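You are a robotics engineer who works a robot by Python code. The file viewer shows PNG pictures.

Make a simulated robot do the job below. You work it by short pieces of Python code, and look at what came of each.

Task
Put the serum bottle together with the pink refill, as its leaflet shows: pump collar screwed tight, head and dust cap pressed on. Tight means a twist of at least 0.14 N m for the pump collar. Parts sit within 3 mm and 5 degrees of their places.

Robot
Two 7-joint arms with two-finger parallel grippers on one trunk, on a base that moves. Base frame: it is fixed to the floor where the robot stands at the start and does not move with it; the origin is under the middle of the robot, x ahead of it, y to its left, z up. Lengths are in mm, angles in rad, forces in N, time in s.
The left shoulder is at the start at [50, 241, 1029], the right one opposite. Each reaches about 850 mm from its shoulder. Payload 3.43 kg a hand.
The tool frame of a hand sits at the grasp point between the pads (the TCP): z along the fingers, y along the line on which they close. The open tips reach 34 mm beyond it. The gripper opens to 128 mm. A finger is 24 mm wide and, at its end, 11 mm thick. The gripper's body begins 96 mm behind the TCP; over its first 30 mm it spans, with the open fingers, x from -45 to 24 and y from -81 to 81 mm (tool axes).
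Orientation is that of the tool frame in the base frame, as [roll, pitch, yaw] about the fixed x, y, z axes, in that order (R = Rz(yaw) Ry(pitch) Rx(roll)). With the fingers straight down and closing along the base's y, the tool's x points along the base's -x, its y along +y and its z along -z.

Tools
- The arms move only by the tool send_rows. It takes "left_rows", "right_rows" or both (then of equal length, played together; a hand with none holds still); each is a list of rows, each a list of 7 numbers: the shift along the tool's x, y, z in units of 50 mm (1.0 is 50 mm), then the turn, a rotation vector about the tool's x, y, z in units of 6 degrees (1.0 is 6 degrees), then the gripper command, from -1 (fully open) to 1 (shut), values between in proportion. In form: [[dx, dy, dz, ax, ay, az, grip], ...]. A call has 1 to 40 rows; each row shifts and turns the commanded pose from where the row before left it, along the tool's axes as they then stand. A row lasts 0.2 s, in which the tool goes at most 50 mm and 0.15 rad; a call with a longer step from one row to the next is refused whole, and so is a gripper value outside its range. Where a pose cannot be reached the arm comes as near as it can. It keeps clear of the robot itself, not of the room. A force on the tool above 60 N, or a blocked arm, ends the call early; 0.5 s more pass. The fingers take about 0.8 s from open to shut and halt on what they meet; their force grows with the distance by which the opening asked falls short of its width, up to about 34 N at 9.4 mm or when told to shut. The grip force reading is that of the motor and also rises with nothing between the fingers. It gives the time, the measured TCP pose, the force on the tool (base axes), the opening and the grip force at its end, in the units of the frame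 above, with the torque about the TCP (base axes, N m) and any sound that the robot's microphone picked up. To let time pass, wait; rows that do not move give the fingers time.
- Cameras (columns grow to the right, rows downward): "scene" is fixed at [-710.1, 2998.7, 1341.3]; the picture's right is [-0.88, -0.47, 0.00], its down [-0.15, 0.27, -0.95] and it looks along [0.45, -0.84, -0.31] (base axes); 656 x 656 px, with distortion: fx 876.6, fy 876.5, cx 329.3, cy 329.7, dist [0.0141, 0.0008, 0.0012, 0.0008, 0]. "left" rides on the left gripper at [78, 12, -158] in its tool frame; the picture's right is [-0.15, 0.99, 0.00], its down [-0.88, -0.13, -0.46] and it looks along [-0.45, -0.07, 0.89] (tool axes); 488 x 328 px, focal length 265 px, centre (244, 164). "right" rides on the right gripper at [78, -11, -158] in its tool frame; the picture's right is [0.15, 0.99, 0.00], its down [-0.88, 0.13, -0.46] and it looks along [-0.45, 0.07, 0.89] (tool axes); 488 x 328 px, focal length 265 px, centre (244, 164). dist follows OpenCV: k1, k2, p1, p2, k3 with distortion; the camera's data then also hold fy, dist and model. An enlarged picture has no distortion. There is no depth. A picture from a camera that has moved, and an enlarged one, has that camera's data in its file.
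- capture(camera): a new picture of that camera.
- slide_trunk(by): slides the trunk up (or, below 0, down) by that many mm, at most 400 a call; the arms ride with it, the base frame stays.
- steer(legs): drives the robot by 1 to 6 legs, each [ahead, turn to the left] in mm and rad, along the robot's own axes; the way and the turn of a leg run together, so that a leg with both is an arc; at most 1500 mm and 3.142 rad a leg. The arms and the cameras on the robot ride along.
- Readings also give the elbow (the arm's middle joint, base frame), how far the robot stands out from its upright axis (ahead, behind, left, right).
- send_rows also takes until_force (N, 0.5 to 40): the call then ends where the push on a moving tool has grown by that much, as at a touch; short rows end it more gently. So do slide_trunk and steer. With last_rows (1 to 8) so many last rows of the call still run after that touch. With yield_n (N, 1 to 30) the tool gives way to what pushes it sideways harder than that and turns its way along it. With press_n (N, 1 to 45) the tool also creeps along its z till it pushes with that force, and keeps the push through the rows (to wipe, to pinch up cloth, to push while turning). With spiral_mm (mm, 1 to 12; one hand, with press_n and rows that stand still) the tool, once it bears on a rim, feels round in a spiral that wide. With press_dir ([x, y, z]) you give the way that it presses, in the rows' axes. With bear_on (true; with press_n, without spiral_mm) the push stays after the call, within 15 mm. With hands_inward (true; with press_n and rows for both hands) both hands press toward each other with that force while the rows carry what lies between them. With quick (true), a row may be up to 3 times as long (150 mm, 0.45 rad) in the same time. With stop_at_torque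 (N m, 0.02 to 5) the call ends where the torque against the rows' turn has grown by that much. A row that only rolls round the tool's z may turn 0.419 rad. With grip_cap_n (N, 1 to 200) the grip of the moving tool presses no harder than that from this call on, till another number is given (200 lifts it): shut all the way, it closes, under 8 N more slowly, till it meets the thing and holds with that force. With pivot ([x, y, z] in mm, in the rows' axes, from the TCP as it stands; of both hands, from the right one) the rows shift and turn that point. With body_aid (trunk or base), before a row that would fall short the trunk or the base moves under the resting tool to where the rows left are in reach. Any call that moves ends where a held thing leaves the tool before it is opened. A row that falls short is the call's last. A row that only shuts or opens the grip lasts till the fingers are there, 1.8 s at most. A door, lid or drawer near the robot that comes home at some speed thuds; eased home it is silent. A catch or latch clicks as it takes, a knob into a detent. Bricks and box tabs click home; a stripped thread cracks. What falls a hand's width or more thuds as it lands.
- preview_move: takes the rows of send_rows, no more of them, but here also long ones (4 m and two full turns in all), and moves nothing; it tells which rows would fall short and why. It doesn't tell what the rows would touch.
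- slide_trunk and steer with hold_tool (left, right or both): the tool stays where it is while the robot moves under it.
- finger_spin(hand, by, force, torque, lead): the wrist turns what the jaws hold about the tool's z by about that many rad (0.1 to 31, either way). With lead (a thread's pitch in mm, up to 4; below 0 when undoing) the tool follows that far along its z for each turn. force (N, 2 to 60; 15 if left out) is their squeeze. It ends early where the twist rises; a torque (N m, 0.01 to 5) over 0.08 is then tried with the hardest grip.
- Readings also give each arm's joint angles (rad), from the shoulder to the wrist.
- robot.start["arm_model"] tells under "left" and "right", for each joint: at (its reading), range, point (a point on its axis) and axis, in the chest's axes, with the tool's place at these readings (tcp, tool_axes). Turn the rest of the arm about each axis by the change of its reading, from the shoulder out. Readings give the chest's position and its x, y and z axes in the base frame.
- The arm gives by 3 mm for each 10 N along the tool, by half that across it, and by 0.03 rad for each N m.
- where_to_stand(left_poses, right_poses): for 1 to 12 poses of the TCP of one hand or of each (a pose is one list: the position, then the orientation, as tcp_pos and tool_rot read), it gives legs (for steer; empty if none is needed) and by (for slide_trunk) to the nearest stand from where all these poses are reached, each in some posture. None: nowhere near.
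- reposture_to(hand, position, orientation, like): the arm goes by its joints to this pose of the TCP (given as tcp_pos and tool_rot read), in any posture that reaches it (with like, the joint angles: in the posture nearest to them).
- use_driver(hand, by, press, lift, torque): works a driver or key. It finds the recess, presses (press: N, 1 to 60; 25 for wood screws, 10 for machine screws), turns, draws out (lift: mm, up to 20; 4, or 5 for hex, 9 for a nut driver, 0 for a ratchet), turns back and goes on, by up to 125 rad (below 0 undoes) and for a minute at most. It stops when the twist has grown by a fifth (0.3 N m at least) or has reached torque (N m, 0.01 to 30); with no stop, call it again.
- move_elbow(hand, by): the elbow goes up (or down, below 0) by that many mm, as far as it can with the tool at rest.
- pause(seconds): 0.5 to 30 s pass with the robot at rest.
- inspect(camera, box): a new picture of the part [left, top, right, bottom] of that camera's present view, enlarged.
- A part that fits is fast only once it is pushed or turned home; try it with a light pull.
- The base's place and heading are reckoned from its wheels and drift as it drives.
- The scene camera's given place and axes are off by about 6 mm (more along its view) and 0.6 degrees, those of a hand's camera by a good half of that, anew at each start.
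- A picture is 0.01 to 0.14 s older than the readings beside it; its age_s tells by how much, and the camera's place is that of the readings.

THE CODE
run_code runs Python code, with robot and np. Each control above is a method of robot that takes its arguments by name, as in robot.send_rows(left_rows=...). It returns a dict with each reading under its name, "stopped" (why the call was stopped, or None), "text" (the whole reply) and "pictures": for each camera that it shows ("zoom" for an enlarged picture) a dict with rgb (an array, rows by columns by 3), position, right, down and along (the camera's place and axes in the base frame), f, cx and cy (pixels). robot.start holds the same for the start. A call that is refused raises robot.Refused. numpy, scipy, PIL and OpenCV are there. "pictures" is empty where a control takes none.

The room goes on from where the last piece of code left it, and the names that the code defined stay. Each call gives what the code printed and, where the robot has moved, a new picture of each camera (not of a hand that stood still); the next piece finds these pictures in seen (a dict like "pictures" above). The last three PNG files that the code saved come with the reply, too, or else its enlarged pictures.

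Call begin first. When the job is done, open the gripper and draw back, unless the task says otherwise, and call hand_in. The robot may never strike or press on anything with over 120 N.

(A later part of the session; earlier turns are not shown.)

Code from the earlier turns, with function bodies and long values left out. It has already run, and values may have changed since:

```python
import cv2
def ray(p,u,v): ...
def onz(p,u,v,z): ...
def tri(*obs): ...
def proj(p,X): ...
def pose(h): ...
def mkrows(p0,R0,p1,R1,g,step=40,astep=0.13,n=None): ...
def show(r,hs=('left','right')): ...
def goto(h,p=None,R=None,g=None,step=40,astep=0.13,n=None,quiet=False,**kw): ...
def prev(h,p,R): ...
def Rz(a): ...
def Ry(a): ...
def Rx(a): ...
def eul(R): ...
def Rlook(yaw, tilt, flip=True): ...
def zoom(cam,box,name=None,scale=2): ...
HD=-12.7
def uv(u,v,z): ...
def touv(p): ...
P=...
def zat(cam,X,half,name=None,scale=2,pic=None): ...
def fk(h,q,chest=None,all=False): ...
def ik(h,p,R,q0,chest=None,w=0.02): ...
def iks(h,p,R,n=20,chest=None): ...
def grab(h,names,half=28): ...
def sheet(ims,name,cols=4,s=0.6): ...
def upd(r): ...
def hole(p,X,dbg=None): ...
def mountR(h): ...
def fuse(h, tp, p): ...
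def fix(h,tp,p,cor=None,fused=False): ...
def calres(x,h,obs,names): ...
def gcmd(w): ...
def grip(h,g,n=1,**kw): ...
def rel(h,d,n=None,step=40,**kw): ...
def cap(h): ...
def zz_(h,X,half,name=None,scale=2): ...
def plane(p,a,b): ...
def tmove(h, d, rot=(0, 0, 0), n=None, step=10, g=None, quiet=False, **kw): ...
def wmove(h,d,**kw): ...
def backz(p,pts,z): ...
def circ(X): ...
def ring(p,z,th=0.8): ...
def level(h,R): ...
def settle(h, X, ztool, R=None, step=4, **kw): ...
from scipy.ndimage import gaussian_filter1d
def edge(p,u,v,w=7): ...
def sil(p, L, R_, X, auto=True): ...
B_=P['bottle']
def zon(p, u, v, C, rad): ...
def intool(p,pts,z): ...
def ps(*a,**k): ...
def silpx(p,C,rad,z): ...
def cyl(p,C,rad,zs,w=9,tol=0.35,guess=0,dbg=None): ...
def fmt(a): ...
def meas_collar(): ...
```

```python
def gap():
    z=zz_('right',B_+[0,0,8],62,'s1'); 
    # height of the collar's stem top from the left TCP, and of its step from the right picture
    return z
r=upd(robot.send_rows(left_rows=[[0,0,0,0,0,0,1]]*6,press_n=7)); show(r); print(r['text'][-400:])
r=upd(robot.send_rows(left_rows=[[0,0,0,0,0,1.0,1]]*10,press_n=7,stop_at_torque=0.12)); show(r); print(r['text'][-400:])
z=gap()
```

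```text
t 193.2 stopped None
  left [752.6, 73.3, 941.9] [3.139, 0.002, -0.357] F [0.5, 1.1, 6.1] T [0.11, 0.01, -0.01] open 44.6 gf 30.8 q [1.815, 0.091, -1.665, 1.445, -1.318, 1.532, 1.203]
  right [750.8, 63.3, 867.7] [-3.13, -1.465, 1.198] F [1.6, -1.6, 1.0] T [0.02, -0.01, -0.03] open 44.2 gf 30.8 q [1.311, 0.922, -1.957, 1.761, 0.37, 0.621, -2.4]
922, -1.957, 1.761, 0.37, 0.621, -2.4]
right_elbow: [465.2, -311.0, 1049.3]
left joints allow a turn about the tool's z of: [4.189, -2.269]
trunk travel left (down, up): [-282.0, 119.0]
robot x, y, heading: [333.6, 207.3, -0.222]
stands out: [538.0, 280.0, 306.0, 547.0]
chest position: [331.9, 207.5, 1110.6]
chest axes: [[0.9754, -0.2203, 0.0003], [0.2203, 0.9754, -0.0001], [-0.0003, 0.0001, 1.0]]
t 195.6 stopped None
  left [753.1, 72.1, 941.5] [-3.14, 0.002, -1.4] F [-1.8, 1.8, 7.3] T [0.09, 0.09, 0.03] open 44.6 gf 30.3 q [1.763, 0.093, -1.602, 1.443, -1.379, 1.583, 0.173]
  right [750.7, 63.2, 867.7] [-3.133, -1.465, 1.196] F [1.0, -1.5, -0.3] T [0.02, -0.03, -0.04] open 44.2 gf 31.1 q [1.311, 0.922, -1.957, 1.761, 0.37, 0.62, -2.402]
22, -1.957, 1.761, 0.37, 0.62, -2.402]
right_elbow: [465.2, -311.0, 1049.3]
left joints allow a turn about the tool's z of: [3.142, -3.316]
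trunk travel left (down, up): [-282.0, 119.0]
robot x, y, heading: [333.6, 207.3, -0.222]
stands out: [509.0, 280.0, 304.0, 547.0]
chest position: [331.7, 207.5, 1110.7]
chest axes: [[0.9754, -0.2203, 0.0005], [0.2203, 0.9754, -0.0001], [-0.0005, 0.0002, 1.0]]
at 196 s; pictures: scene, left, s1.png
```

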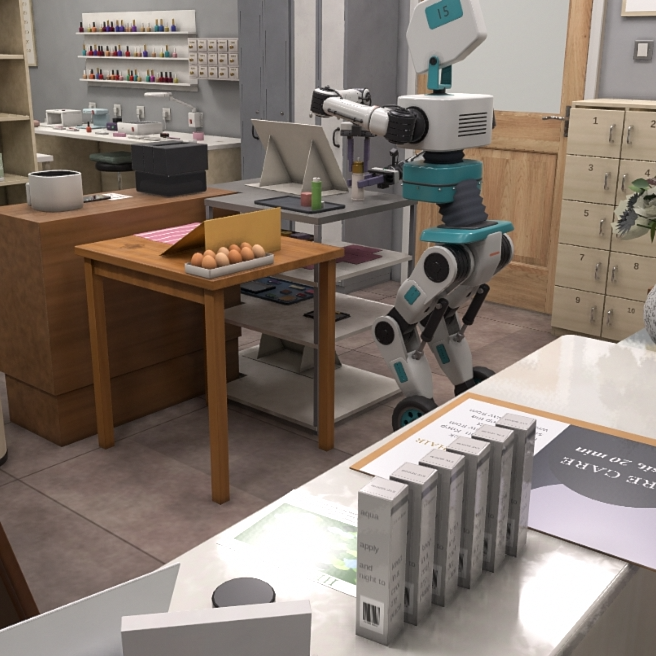

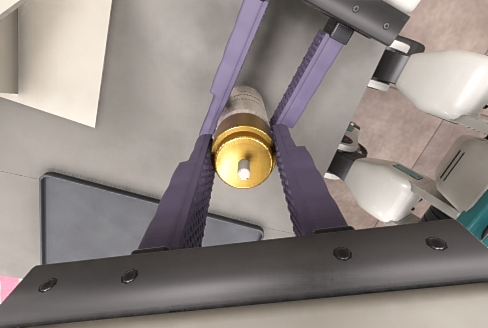

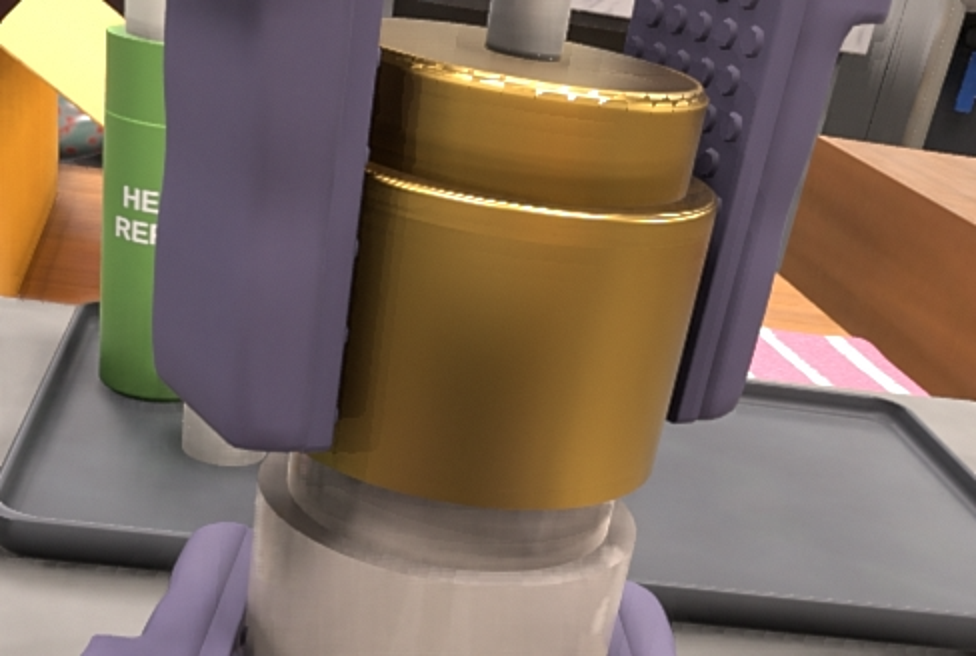

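```python
def gapm(name='s1'):
    z=zz_('right',B_+[0,0,8],62,name)
    dv=B_[:2]-z['position'][:2]; f=dv/np.linalg.norm(dv); l=np.array([-f[1],f[0]]); C=B_[:2]+1.2*l
    out=[]
    for ang in (-40,-20,0,20,40):
        a=np.radians(ang); q=C+23.1*(-f*np.cos(a)+l*np.sin(a)); zs=np.arange(885,915,0.05)
        px=np.array([proj(z,[*q,h]) for h in zs]).astype(np.float32)
        col=cv2.remap(z['rgb'].astype(np.float32),px[:,0][None],px[:,1][None],cv2.INTER_LINEAR)[0]
        gold=(col[:,0]-col[:,2])/(col[:,0]+5); purple=col[:,2]>col[:,1]+3
        i=np.argmax(gaussian_filter1d(gold,3,order=1))
        out.append(round(zs[i],2) if not purple[i:i+30].any() else None)
    print('collar bottom',out); return z
z=gapm(); print('shoulder',zon(z,440,581,B_,23.1))
r=upd(robot.send_rows(left_rows=[[0,0,0,0,0,1.0,1]]*10,press_n=7,stop_at_torque=0.12)); show(r)
z=gapm('s0')
r=upd(robot.send_rows(left_rows=[[0,0,0,0,0,1.0,1]]*17,press_n=7,stop_at_torque=0.12)); show(r)
z=gapm('s1')
```

```text
collar bottom [np.float64(903.3), np.float64(903.4), np.float64(903.45), np.float64(903.25), None]
shoulder 894.2
t 198.0 stopped None
  left [753.5, 71.8, 941.1] [-3.14, 0.003, -2.447] F [2.3, 1.3, 7.9] T [0.08, 0.08, 0.01] open 44.6 gf 30.2 q [1.724, 0.093, -1.553, 1.445, -1.428, 1.623, -0.867]
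  right [750.4, 63.2, 867.8] [3.126, -1.464, 1.222] F [-0.8, 0.0, -0.8] T [-0.01, -0.09, -0.03] open 44.2 gf 30.5 q [1.309, 0.922, -1.955, 1.761, 0.37, 0.621, -2.403]
collar bottom [np.float64(902.8), np.float64(902.85), np.float64(902.75), np.float64(902.6), np.float64(902.55)]
t 201.8 stopped None
  left [752.1, 72.6, 939.2] [3.14, 0.007, 2.058] F [1.6, -1.9, 5.3] T [0.02, 0.06, 0.03] open 44.6 gf 30.5 q [1.674, 0.094, -1.492, 1.452, -1.484, 1.663, -2.639]
  right [750.4, 63.6, 867.8] [3.125, -1.46, 1.226] F [-1.1, 0.4, 0.6] T [-0.09, -0.06, 0.01] open 44.2 gf 30.7 q [1.314, 0.922, -1.958, 1.765, 0.368, 0.616, -2.4]
collar bottom [np.float64(901.55), np.float64(901.4), np.float64(901.35), np.float64(893.4), np.float64(893.05)]
at 202 s; pictures: scene, left, s0.png, s1.png
```

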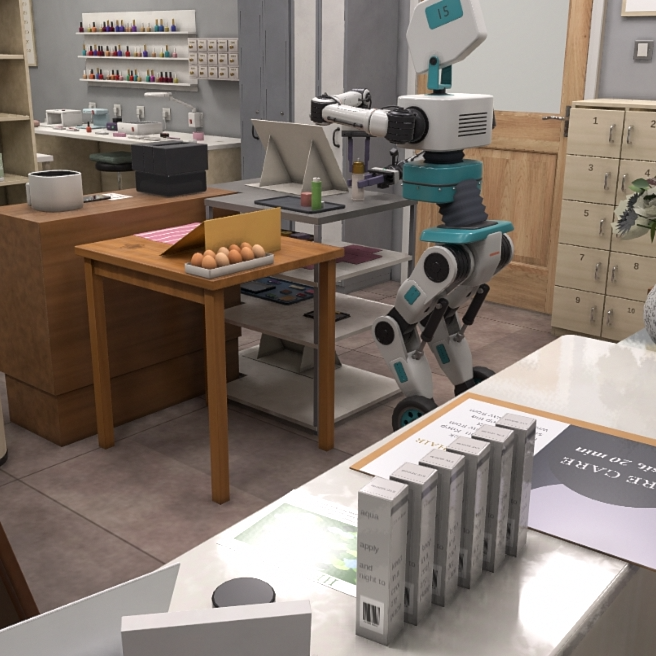

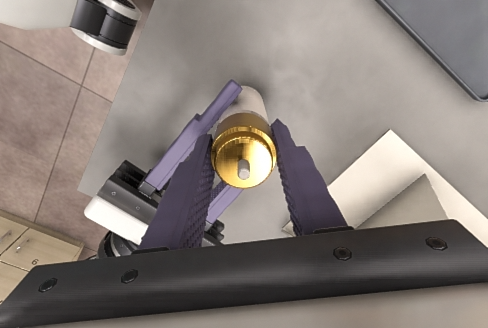

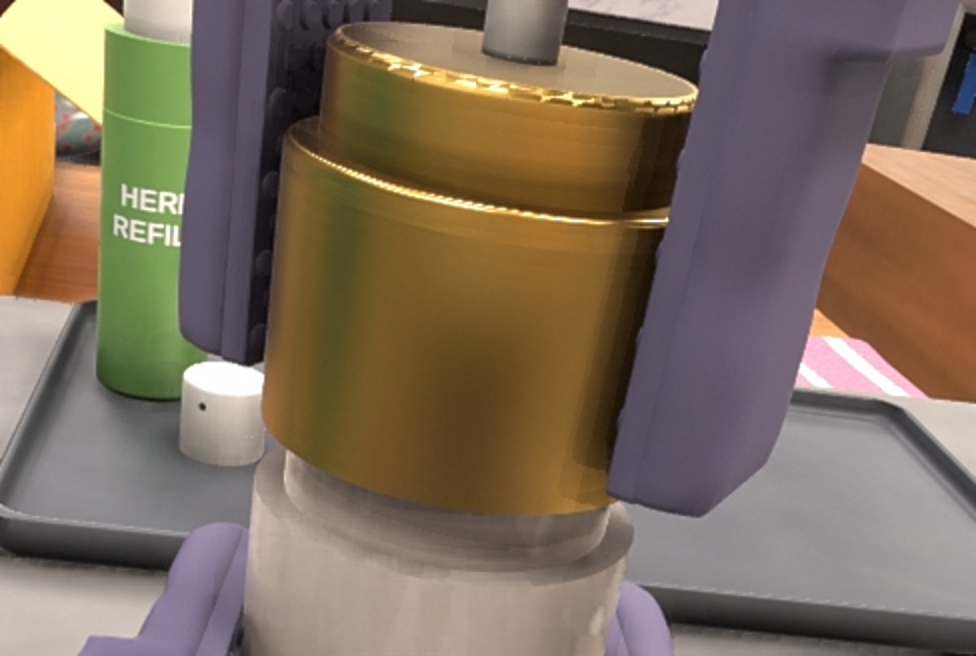

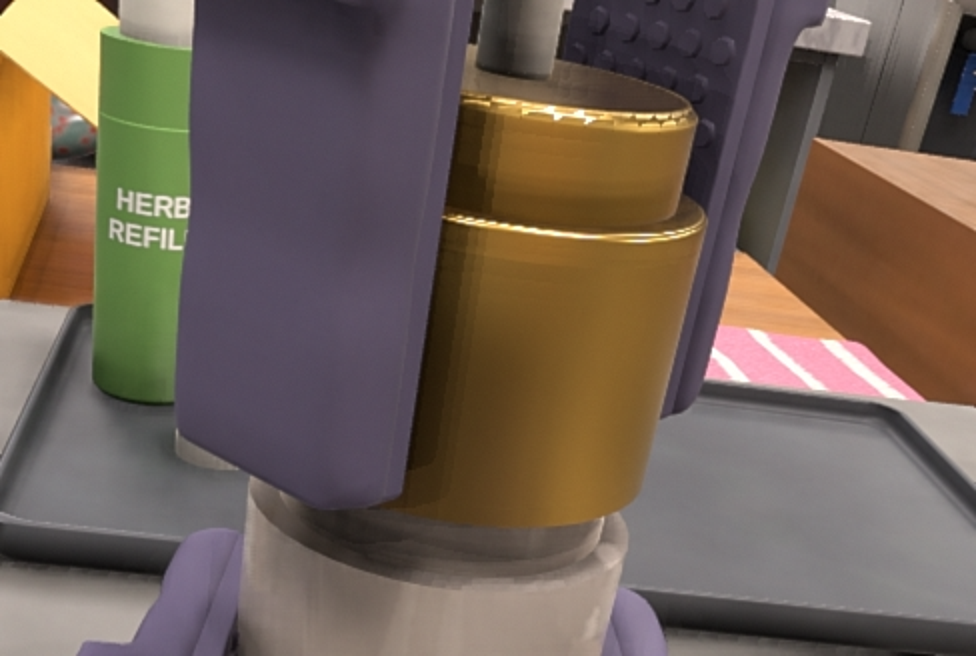

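```python
def unload(h='left'):
    r=upd(robot.pause(seconds=0.5)); fz=r[h+'_force'][2]
    if fz>1.5: r=tmove(h,[0,0,-0.28*(fz-0.5)],n=1,quiet=True)
def regrip(deg):
    unload()
    r=grip('left',gcmd(56),3)
    n=int(np.ceil(deg/15)); r=upd(robot.send_rows(left_rows=[[0,0,0,0,0,-deg/n/6,gcmd(56)]]*n))
    robot.pause(seconds=0.5)
    r=grip('left',gcmd(50),2); r=grip('left',1,grip_cap_n=30); r=upd(robot.pause(seconds=0.6)); show(r)
regrip(222)
r=upd(robot.send_rows(left_rows=[[0,0,0,0,0,1.0,1]]*17,press_n=6,stop_at_torque=0.12)); show(r)
z=gapm('s0')
if not r['stopped']:
    r=upd(robot.send_rows(left_rows=[[0,0,0,0,0,1.0,1]]*20,press_n=6,stop_at_torque=0.12)); show(r)
    z=gapm('s1')
```

```text
t 210.4 stopped None
  left [752.9, 72.4, 938.1] [3.141, -0.001, -0.358] F [0.3, 0.5, 0.6] T [0.01, -0.01, -0.03] open 44.9 gf 29.1 q [1.77, 0.094, -1.627, 1.45, -1.368, 1.557, 1.213]
  right [750.8, 63.3, 867.7] [-3.128, -1.464, 1.193] F [-0.5, 0.6, 0.0] T [0.04, -0.02, -0.02] open 44.2 gf 30.8 q [1.306, 0.918, -1.957, 1.756, 0.37, 0.623, -2.405]
t 214.2 stopped None
  left [753.9, 72.6, 936.4] [3.141, 0.002, -2.133] F [0.9, 1.0, 5.2] T [0.07, 0.08, 0.03] open 44.9 gf 29.3 q [1.703, 0.093, -1.548, 1.449, -1.445, 1.623, -0.55]
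  right [750.5, 63.2, 867.8] [3.129, -1.467, 1.219] F [-1.6, -1.1, -0.2] T [-0.04, -0.13, -0.05] open 44.2 gf 31.3 q [1.302, 0.92, -1.953, 1.756, 0.372, 0.625, -2.41]
collar bottom [np.float64(899.95), np.float64(900.25), np.float64(900.35), np.float64(900.25), np.float64(900.45)]
t 218.6 stopped None
  left [752.7, 72.1, 936.1] [3.139, 0.005, 2.056] F [2.0, -1.4, 6.8] T [0.08, 0.07, 0.04] open 44.9 gf 29.0 q [1.656, 0.094, -1.491, 1.456, -1.501, 1.665, -2.634]
  right [750.4, 63.5, 867.8] [3.124, -1.461, 1.225] F [-1.1, 0.8, -0.2] T [-0.13, -0.09, -0.01] open 44.2 gf 31.2 q [1.306, 0.918, -1.957, 1.758, 0.368, 0.62, -2.407]
collar bottom [np.float64(899.1), np.float64(885.45), np.float64(899.35), np.float64(895.25), None]
at 219 s; pictures: scene, left, s0.png, s1.png
```

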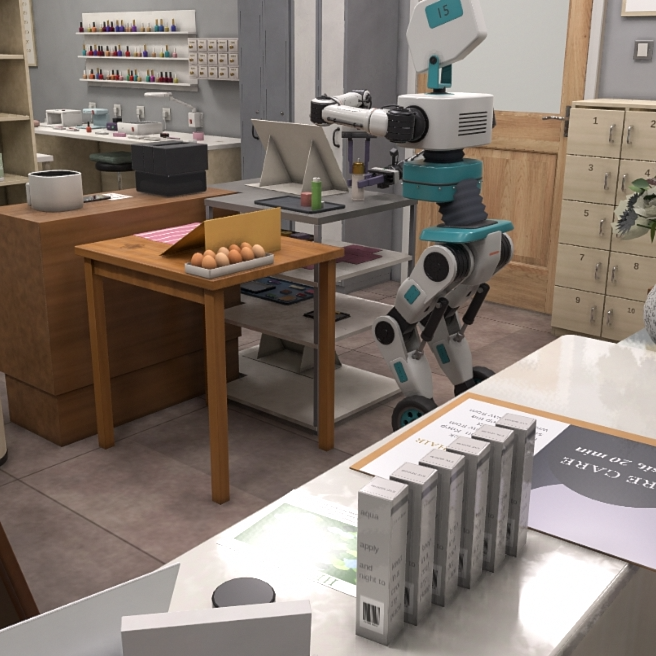

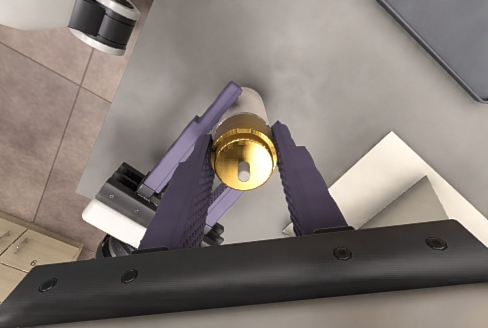

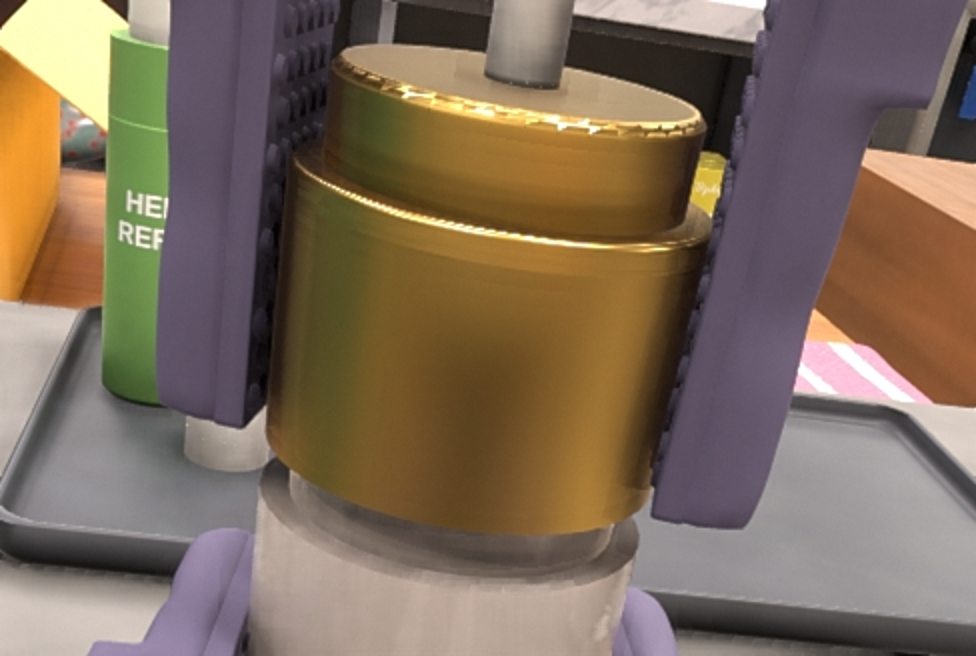

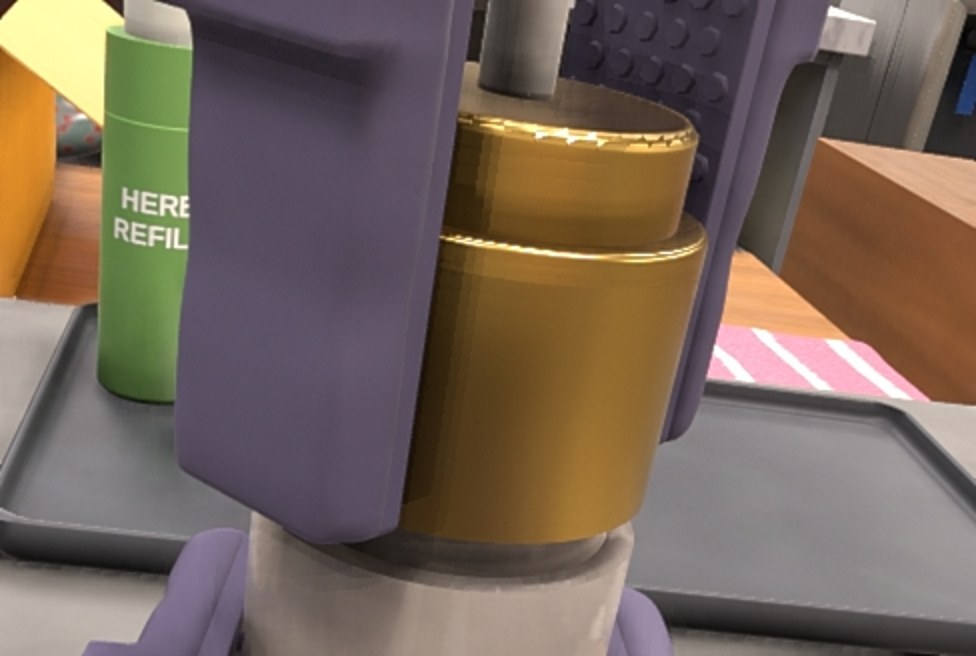

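```python
def regrip(deg,up=0):
    unload()
    r=grip('left',gcmd(56),3)
    n=int(np.ceil(deg/15)); r=upd(robot.send_rows(left_rows=[[0,0,-up/50/n,0,0,-deg/n/6,gcmd(56)]]*n))
    robot.pause(seconds=0.5)
    r=grip('left',gcmd(50),2); r=grip('left',1,grip_cap_n=30); r=upd(robot.pause(seconds=0.6)); show(r)
regrip(222,2.5)
r=upd(robot.send_rows(left_rows=[[0,0,0,0,0,1.0,1]]*17,press_n=6,stop_at_torque=0.12)); show(r)
z=gapm('s0')
if not r['stopped']:
    r=upd(robot.send_rows(left_rows=[[0,0,0,0,0,1.0,1]]*20,press_n=6,stop_at_torque=0.12)); show(r)
    z=gapm('s1')
```

```text
t 226.6 stopped None
  left [752.8, 72.0, 937.0] [3.138, -0.004, -0.354] F [0.8, 0.6, 0.4] T [0.01, -0.01, 0.01] open 44.8 gf 28.8 q [1.747, 0.098, -1.6, 1.457, -1.396, 1.574, 1.225]
  right [750.7, 63.3, 867.7] [-3.127, -1.464, 1.194] F [0.7, -0.6, 0.7] T [0.01, 0.0, 0.02] open 44.2 gf 30.9 q [1.302, 0.916, -1.957, 1.752, 0.37, 0.625, -2.407]
t 230.4 stopped None
  left [752.7, 71.7, 936.8] [-3.142, 0.0, -2.132] F [2.3, 0.3, 5.5] T [0.05, 0.11, 0.03] open 44.8 gf 29.2 q [1.689, 0.094, -1.532, 1.45, -1.459, 1.634, -0.548]
  right [750.4, 63.2, 867.8] [3.124, -1.466, 1.225] F [-0.5, -1.3, -0.2] T [0.01, -0.1, -0.05] open 44.2 gf 31.3 q [1.299, 0.918, -1.953, 1.752, 0.372, 0.625, -2.412]
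collar bottom [np.float64(898.65), np.float64(898.75), np.float64(898.7), np.float64(898.55), np.float64(898.8)]
t 234.8 stopped None
  left [754.6, 72.1, 936.1] [-3.14, 0.005, 2.054] F [1.6, -1.4, 5.2] T [0.11, -0.05, 0.02] open 44.8 gf 28.3 q [1.648, 0.093, -1.484, 1.45, -1.508, 1.67, -2.644]
  right [750.6, 63.5, 867.8] [-3.139, -1.459, 1.203] F [-0.7, 0.9, 0.4] T [-0.21, 0.04, -0.02] open 44.2 gf 31.1 q [1.306, 0.918, -1.958, 1.756, 0.368, 0.62, -2.405]
collar bottom [np.float64(897.75), np.float64(885.45), np.float64(897.95), np.float64(894.25), None]
at 235 s; pictures: scene, s0.png, s1.png
```

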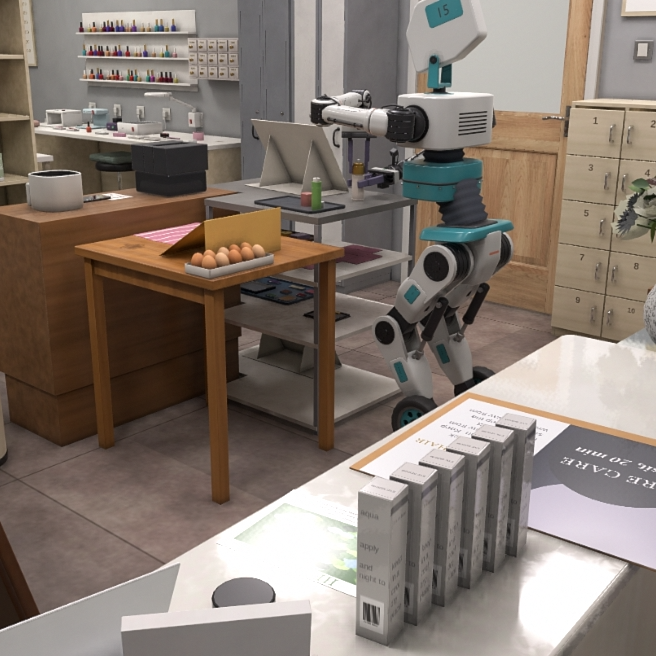

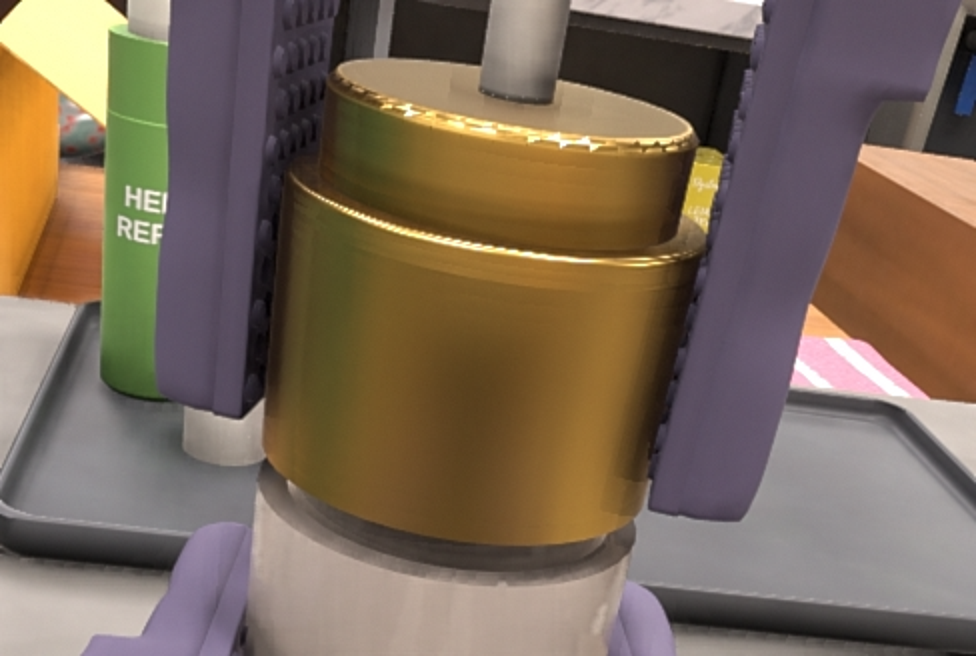

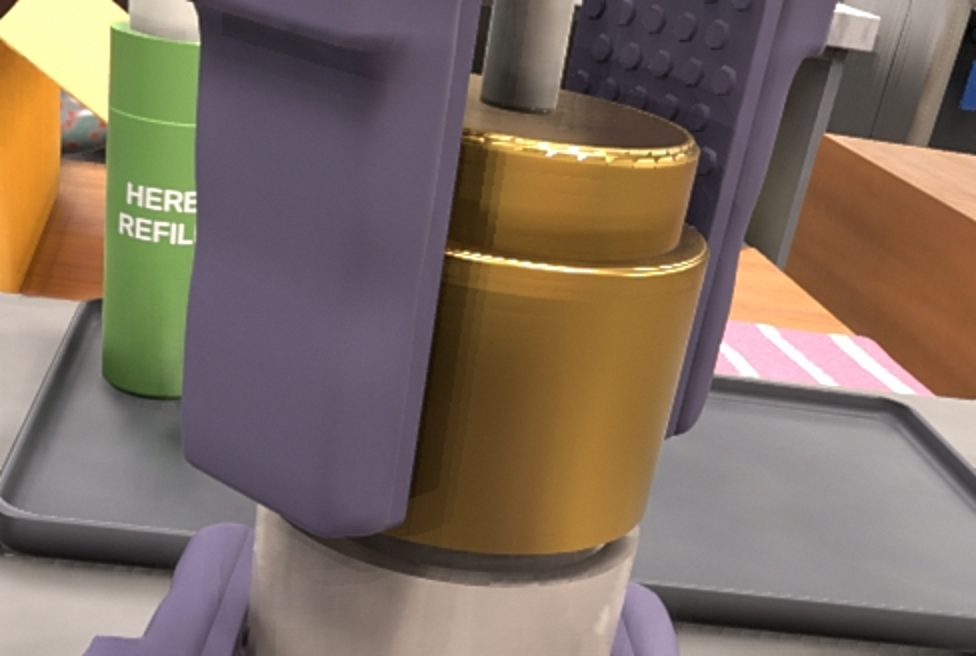

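```python
regrip(222,0.5)
r=upd(robot.send_rows(left_rows=[[0,0,0,0,0,0.68,1]]*25,press_n=5,stop_at_torque=0.12)); show(r)
z=gapm('s0')
if not r['stopped']:
    r=upd(robot.send_rows(left_rows=[[0,0,0,0,0,0.625,1]]*32,press_n=5,stop_at_torque=0.12)); show(r)
    z=gapm('s1')
```

```text
t 243.5 stopped None
  left [752.6, 71.9, 936.1] [3.141, -0.002, -0.355] F [-0.4, 0.2, 0.0] T [0.03, 0.03, -0.04] open 44.9 gf 29.3 q [1.717, 0.094, -1.573, 1.45, -1.428, 1.599, 1.225]
  right [750.7, 63.3, 867.7] [-3.128, -1.463, 1.194] F [-0.5, 0.5, 0.9] T [-0.01, 0.01, 0.0] open 44.2 gf 31.2 q [1.302, 0.916, -1.957, 1.752, 0.37, 0.625, -2.407]
t 248.9 stopped None
  left [753.7, 71.8, 933.5] [3.141, 0.002, -2.135] F [-0.3, 0.4, 3.8] T [0.0, 0.11, 0.03] open 44.9 gf 29.8 q [1.67, 0.093, -1.518, 1.45, -1.48, 1.644, -0.548]
  right [750.6, 63.3, 867.7] [-3.135, -1.462, 1.201] F [0.7, 0.0, 0.0] T [0.01, -0.02, 0.0] open 44.2 gf 30.8 q [1.302, 0.916, -1.955, 1.754, 0.372, 0.623, -2.409]
collar bottom [np.float64(896.15), np.float64(896.2), np.float64(896.1), np.float64(895.9), np.float64(895.85)]
t 255.7 stopped None
  left [753.7, 72.8, 933.9] [3.14, 0.0, 2.053] F [0.2, 0.6, 3.5] T [0.02, 0.07, 0.02] open 44.9 gf 29.8 q [1.637, 0.091, -1.48, 1.452, -1.518, 1.676, -2.642]
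  right [750.6, 63.3, 867.7] [-3.132, -1.463, 1.198] F [0.1, -0.1, -0.1] T [-0.03, 0.01, -0.02] open 44.2 gf 30.9 q [1.302, 0.916, -1.955, 1.752, 0.372, 0.623, -2.409]
collar bottom [np.float64(895.2), np.float64(895.15), np.float64(895.05), None, None]
at 256 s; pictures: scene, s0.png, s1.png
```

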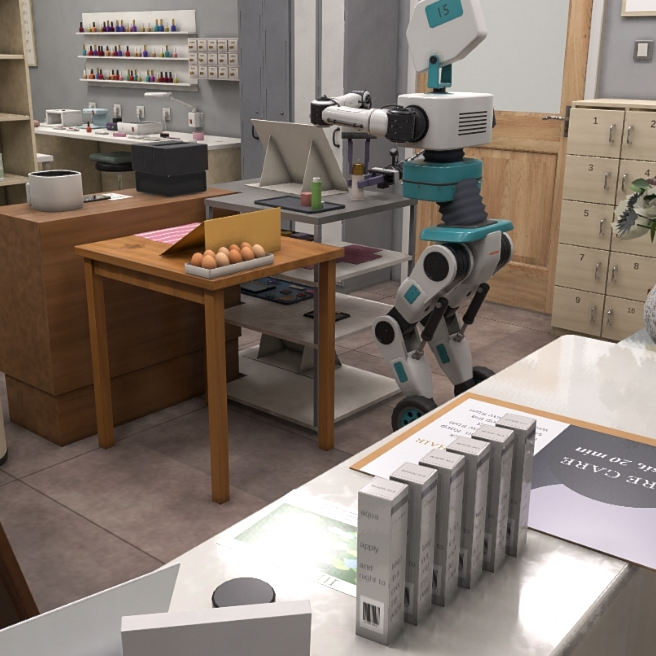

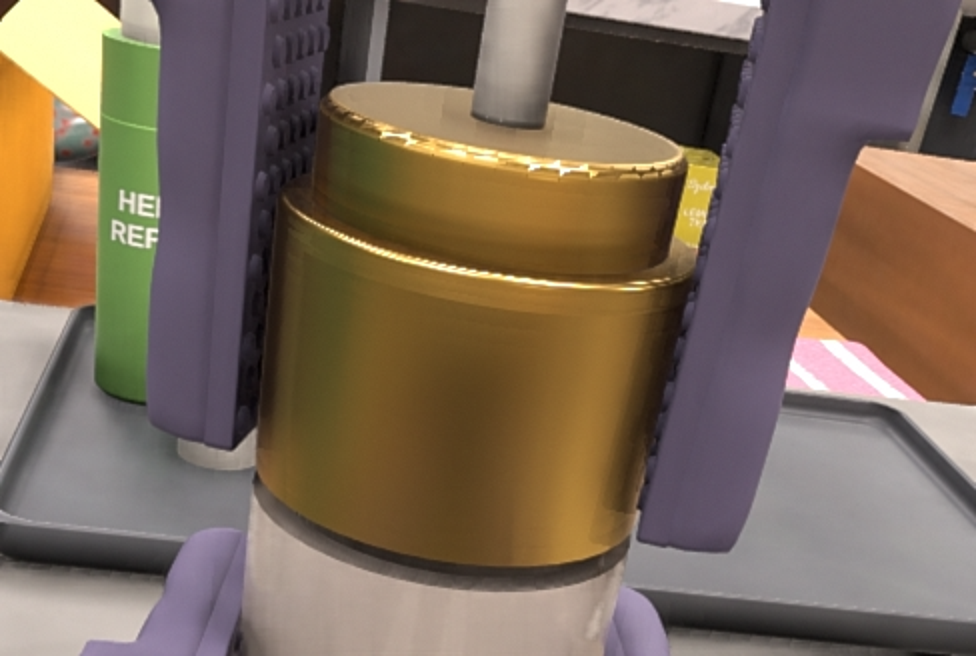

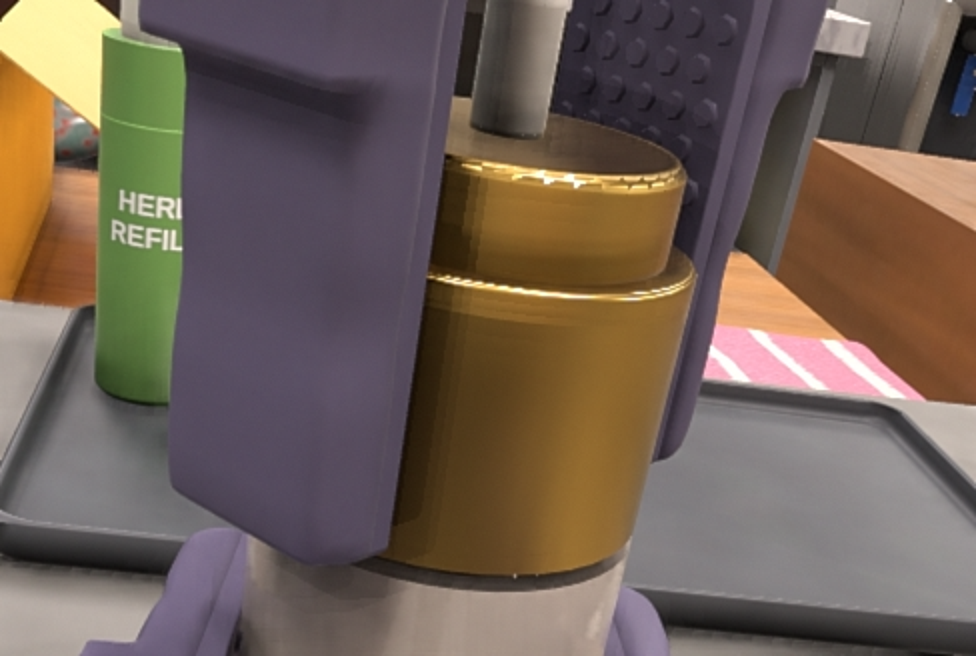

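```python
regrip(222,1.0)
tot=0
for k in range(3):
    r=upd(robot.send_rows(left_rows=[[0,0,0,0,0,0.33,1]]*37,press_n=4,stop_at_torque=0.10)); show(r)
    if r['stopped'] or r['left_torque'][2]>0.09: break
r=upd(robot.pause(seconds=1)); show(r); print(r['text'])
z=gapm('s0')
```

```text
t 264.6 stopped None
  left [753.0, 72.5, 931.9] [3.141, -0.003, -0.36] F [-1.0, 2.2, -0.4] T [0.0, -0.02, -0.02] open 45.1 gf 29.4 q [1.696, 0.096, -1.555, 1.457, -1.452, 1.611, 1.227]
  right [750.4, 63.8, 867.9] [-3.125, -1.464, 1.194] F [0.2, -1.2, 0.3] T [0.03, 0.0, 0.02] open 44.2 gf 30.6 q [1.302, 0.916, -1.957, 1.752, 0.37, 0.625, -2.407]
t 272.4 stopped None
  left [753.5, 72.3, 929.9] [-3.14, 0.001, -1.634] F [0.5, 4.0, 3.9] T [0.07, 0.08, 0.03] open 45.1 gf 29.8 q [1.667, 0.093, -1.52, 1.452, -1.484, 1.642, -0.047]
  right [750.2, 63.5, 868.0] [-3.132, -1.465, 1.195] F [0.4, -2.3, -0.5] T [0.11, -0.07, -0.04] open 44.2 gf 30.8 q [1.299, 0.918, -1.953, 1.751, 0.372, 0.628, -2.41]
t 280.2 stopped None
  left [754.6, 71.1, 932.1] [3.14, 0.001, -2.913] F [2.4, 1.4, 4.4] T [0.13, 0.11, 0.04] open 45.1 gf 29.5 q [1.644, 0.089, -1.494, 1.449, -1.508, 1.663, -1.326]
  right [750.0, 63.7, 868.0] [3.131, -1.466, 1.22] F [-2.6, -1.1, -0.3] T [0.01, -0.1, -0.04] open 44.2 gf 30.6 q [1.3, 0.918, -1.955, 1.752, 0.372, 0.627, -2.412]
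t 284.3 stopped stopped in row 15 (left hand): the torque grew by the amount asked; the commanded pose is now the measured one
  left [754.5, 70.7, 931.9] [3.141, 0.001, 2.885] F [0.7, 0.6, -0.6] T [0.03, 0.04, -0.07] open 45.1 gf 30.3 q [1.641, 0.087, -1.489, 1.449, -1.515, 1.669, -1.813]
  right [749.9, 63.6, 868.0] [3.131, -1.464, 1.218] F [-1.4, 0.0, -0.2] T [0.01, 0.02, 0.07] open 44.2 gf 31.2 q [1.3, 0.92, -1.955, 1.754, 0.37, 0.625, -2.41]
t 285.3 stopped None
  left [754.5, 70.8, 931.9] [3.141, 0.001, 2.885] F [0.8, -0.6, 0.0] T [0.0, 0.04, -0.11] open 45.1 gf 29.8 q [1.639, 0.089, -1.489, 1.449, -1.515, 1.669, -1.812]
  right [749.9, 63.7, 868.0] [3.13, -1.464, 1.22] F [-1.3, -0.5, 0.2] T [-0.01, 0.04, 0.14] open 44.2 gf 30.8 q [1.302, 0.92, -1.955, 1.754, 0.37, 0.625, -2.41]
clock: 285.3
left_tcp_pos: [754.5, 70.8, 931.9]
left_tool_rot: [3.141, 0.001, 2.885]
left_force: [0.8, -0.6, 0.0]
left_mean force: [0.25, 0.43, 0.23]
left_torque: [0.0, 0.04, -0.11]
left_opening: 45.1
left_grip_force: 29.8
left_joint angles: [1.639, 0.089, -1.489, 1.449, -1.515, 1.669, -1.812]
left_elbow: [738.2, 372.6, 1138.7]
right_tcp_pos: [749.9, 63.7, 868.0]
right_tool_rot: [3.13, -1.464, 1.22]
right_force: [-1.3, -0.5, 0.2]
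right_mean force: [-0.19, -0.33, -0.12]
right_torque: [-0.01, 0.04, 0.14]
right_opening: 44.2
right_grip_force: 30.8
right_joint angles: [1.302, 0.92, -1.955, 1.754, 0.37, 0.625, -2.41]
right_elbow: [461.6, -312.0, 1053.9]
trunk travel left (down, up): [-286.0, 115.0]
robot x, y, heading: [333.6, 207.3, -0.222]
stands out: [490.0, 280.0, 304.0, 547.0]
chest position: [332.5, 206.9, 1115.3]
chest axes: [[0.9754, -0.2203, 0.0], [0.2203, 0.9754, 0.0], [0.0, 0.0, 1.0]]
collar bottom [None, np.float64(885.5), None, None, np.float64(893.05)]
at 285 s; pictures: scene, left, s0.png
```

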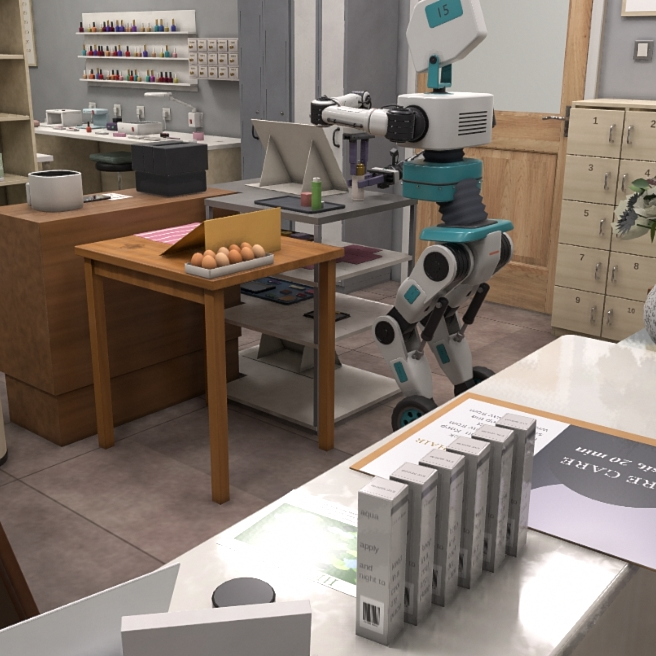

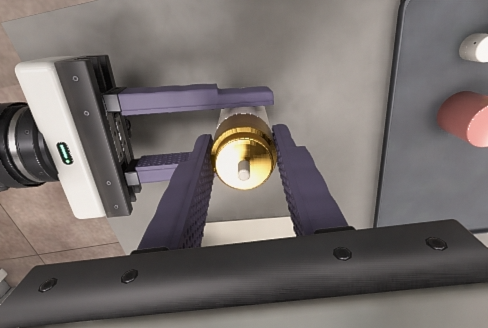

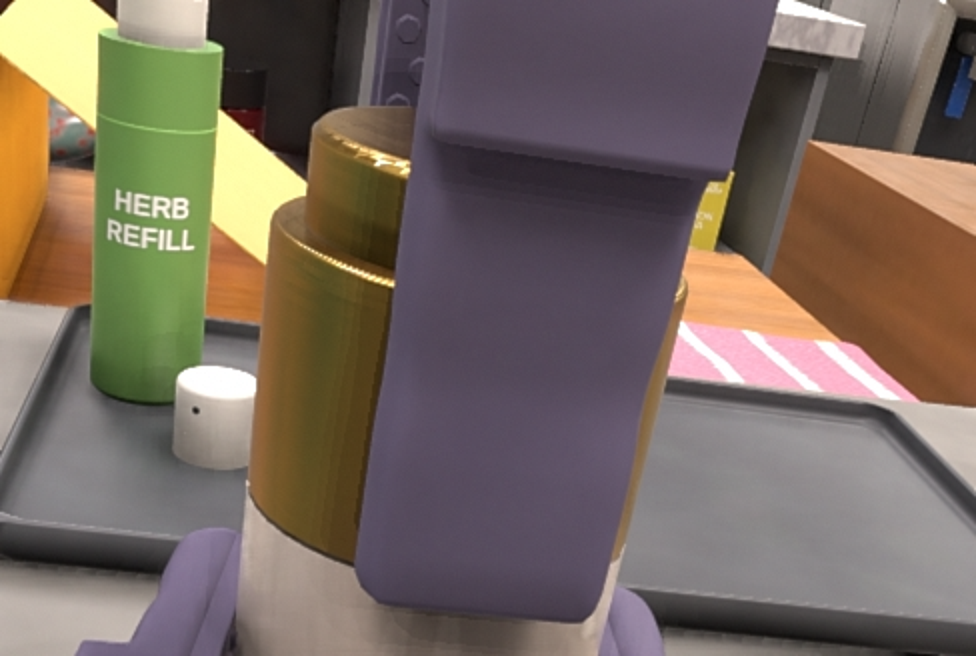

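```python
def tq(n=6):
    L=[];R_=[]
    for i in range(n):
        r=upd(robot.pause(seconds=0.5)); L.append(r['left_torque'][2]); R_.append(r['right_torque'][2])
    return np.mean(L),np.mean(R_),r['left_tool_rot'][2]
print(tq()); acc=0
for k in range(24):
    r=upd(robot.send_rows(left_rows=[[0,0,0,0,0,0.25/6,1]])); acc+=0.25
    l,rr_,y=tq(4); print('%.2f deg  left %.3f right %.3f yaw %.3f'%(acc,l,rr_,y))
    if (l-rr_)/2>0.17: break
```

```text
(np.float64(-0.10166666666666667), np.float64(0.09666666666666666), 2.885)
0.25 deg  left -0.050 right 0.035 yaw 2.883
0.50 deg  left 0.075 right -0.107 yaw 2.873
0.75 deg  left 0.070 right -0.057 yaw 2.873
1.00 deg  left 0.128 right -0.117 yaw 2.871
1.25 deg  left 0.120 right -0.135 yaw 2.863
1.50 deg  left 0.128 right -0.158 yaw 2.861
1.75 deg  left 0.125 right -0.143 yaw 2.855
2.00 deg  left 0.145 right -0.140 yaw 2.851
2.25 deg  left 0.142 right -0.140 yaw 2.851
2.50 deg  left 0.143 right -0.133 yaw 2.847
2.75 deg  left 0.145 right -0.145 yaw 2.839
3.00 deg  left 0.135 right -0.155 yaw 2.834
3.25 deg  left 0.143 right -0.165 yaw 2.830
3.50 deg  left 0.153 right -0.140 yaw 2.825
3.75 deg  left 0.145 right -0.148 yaw 2.824
4.00 deg  left 0.163 right -0.158 yaw 2.819
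4.25 deg  left 0.140 right -0.170 yaw 2.815
4.50 deg  left 0.152 right -0.170 yaw 2.809
4.75 deg  left 0.148 right -0.160 yaw 2.807
5.00 deg  left 0.172 right -0.167 yaw 2.802
5.25 deg  left 0.177 right -0.148 yaw 2.800
5.50 deg  left 0.163 right -0.180 yaw 2.795
at 340 s; pictures: scene, left
```

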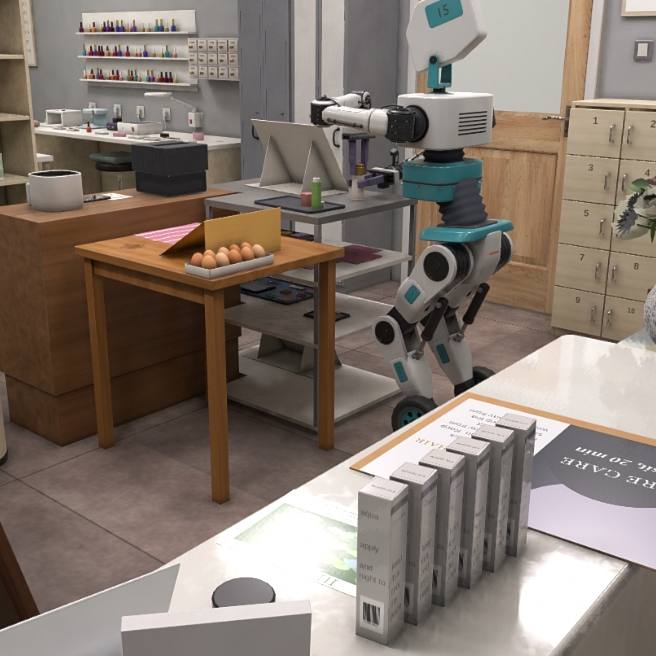

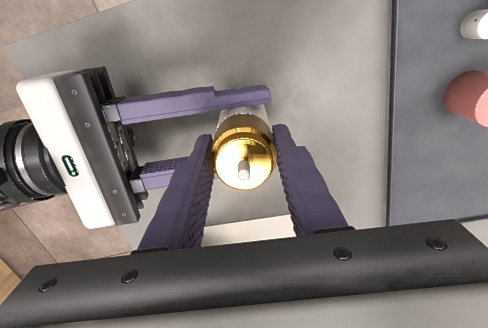

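```python
for k in range(8):
    r=upd(robot.send_rows(left_rows=[[0,0,0,0,0,0.5/6,1]]*2)); acc+=1
    l,rr_,y=tq(4); print('%.2f deg  left %.3f right %.3f yaw %.3f'%(acc,l,rr_,y))
    if (l-rr_)/2>0.208: break
print(tq(6))
```

```text
6.50 deg  left 0.160 right -0.170 yaw 2.769
7.50 deg  left 0.188 right -0.177 yaw 2.759
8.50 deg  left 0.190 right -0.182 yaw 2.739
9.50 deg  left 0.210 right -0.215 yaw 2.727
(np.float64(0.18999999999999997), np.float64(-0.19833333333333333), 2.727)
at 354 s; pictures: scene, left
```

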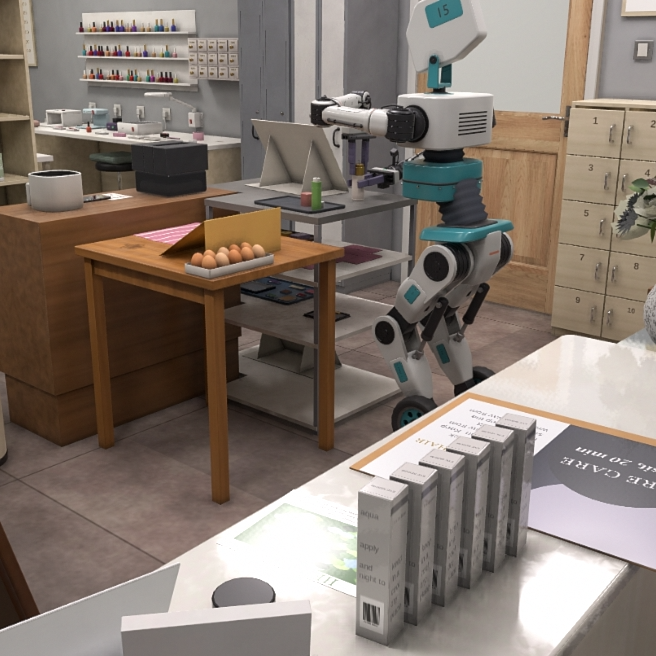

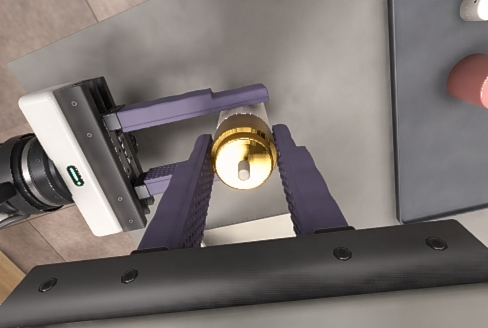

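```python
r=upd(robot.send_rows(left_rows=[[0,0,0,0,0,0.5/6,1]]*3)); print(tq(6))
r=grip('left',gcmd(58),4)
r=wmove('left',[0,0,75],step=15)
p0,R0=pose('left'); yaw_now=np.degrees(np.arctan2(R0[1,0],R0[0,0])); back=((HD-8)-yaw_now)%360; print(yaw_now,back)
n=int(np.ceil(back/15)); r=upd(robot.send_rows(left_rows=[[0,0,0,0,0,-back/n/6,gcmd(58)]]*n)); show(r)
robot.pause(seconds=0.5)
zr=zz_('right',B_+[0,0,12],75,'s0'); zl=zz_('left',B_+[0,0,25],40,'s1')
```

```text
(np.float64(0.21), np.float64(-0.21833333333333335), 2.698)
t 360.6 stopped None
  left [753.8, 72.1, 1006.8] [3.142, -0.002, 2.691] F [0.8, 0.3, 0.3] T [0.01, 0.01, -0.01] open 58.2 gf 0.0 q [1.778, 0.066, -1.422, 1.372, -1.396, 1.77, -2.032]
154.18294266970452 185.1170573302955
t 363.6 stopped None
  left [753.9, 71.9, 1006.4] [3.14, -0.002, -0.358] F [0.6, 0.7, 0.1] T [0.01, -0.03, 0.02] open 58.2 gf 0.1 q [1.934, 0.075, -1.632, 1.375, -1.21, 1.609, 1.162]
  right [749.9, 63.7, 868.0] [3.138, -1.464, 1.209] F [-0.4, 0.5, 0.1] T [0.01, 0.05, 0.04] open 44.2 gf 31.2 q [1.302, 0.922, -1.953, 1.759, 0.372, 0.62, -2.41]
at 364 s; pictures: scene, left, s0.png, s1.png
```

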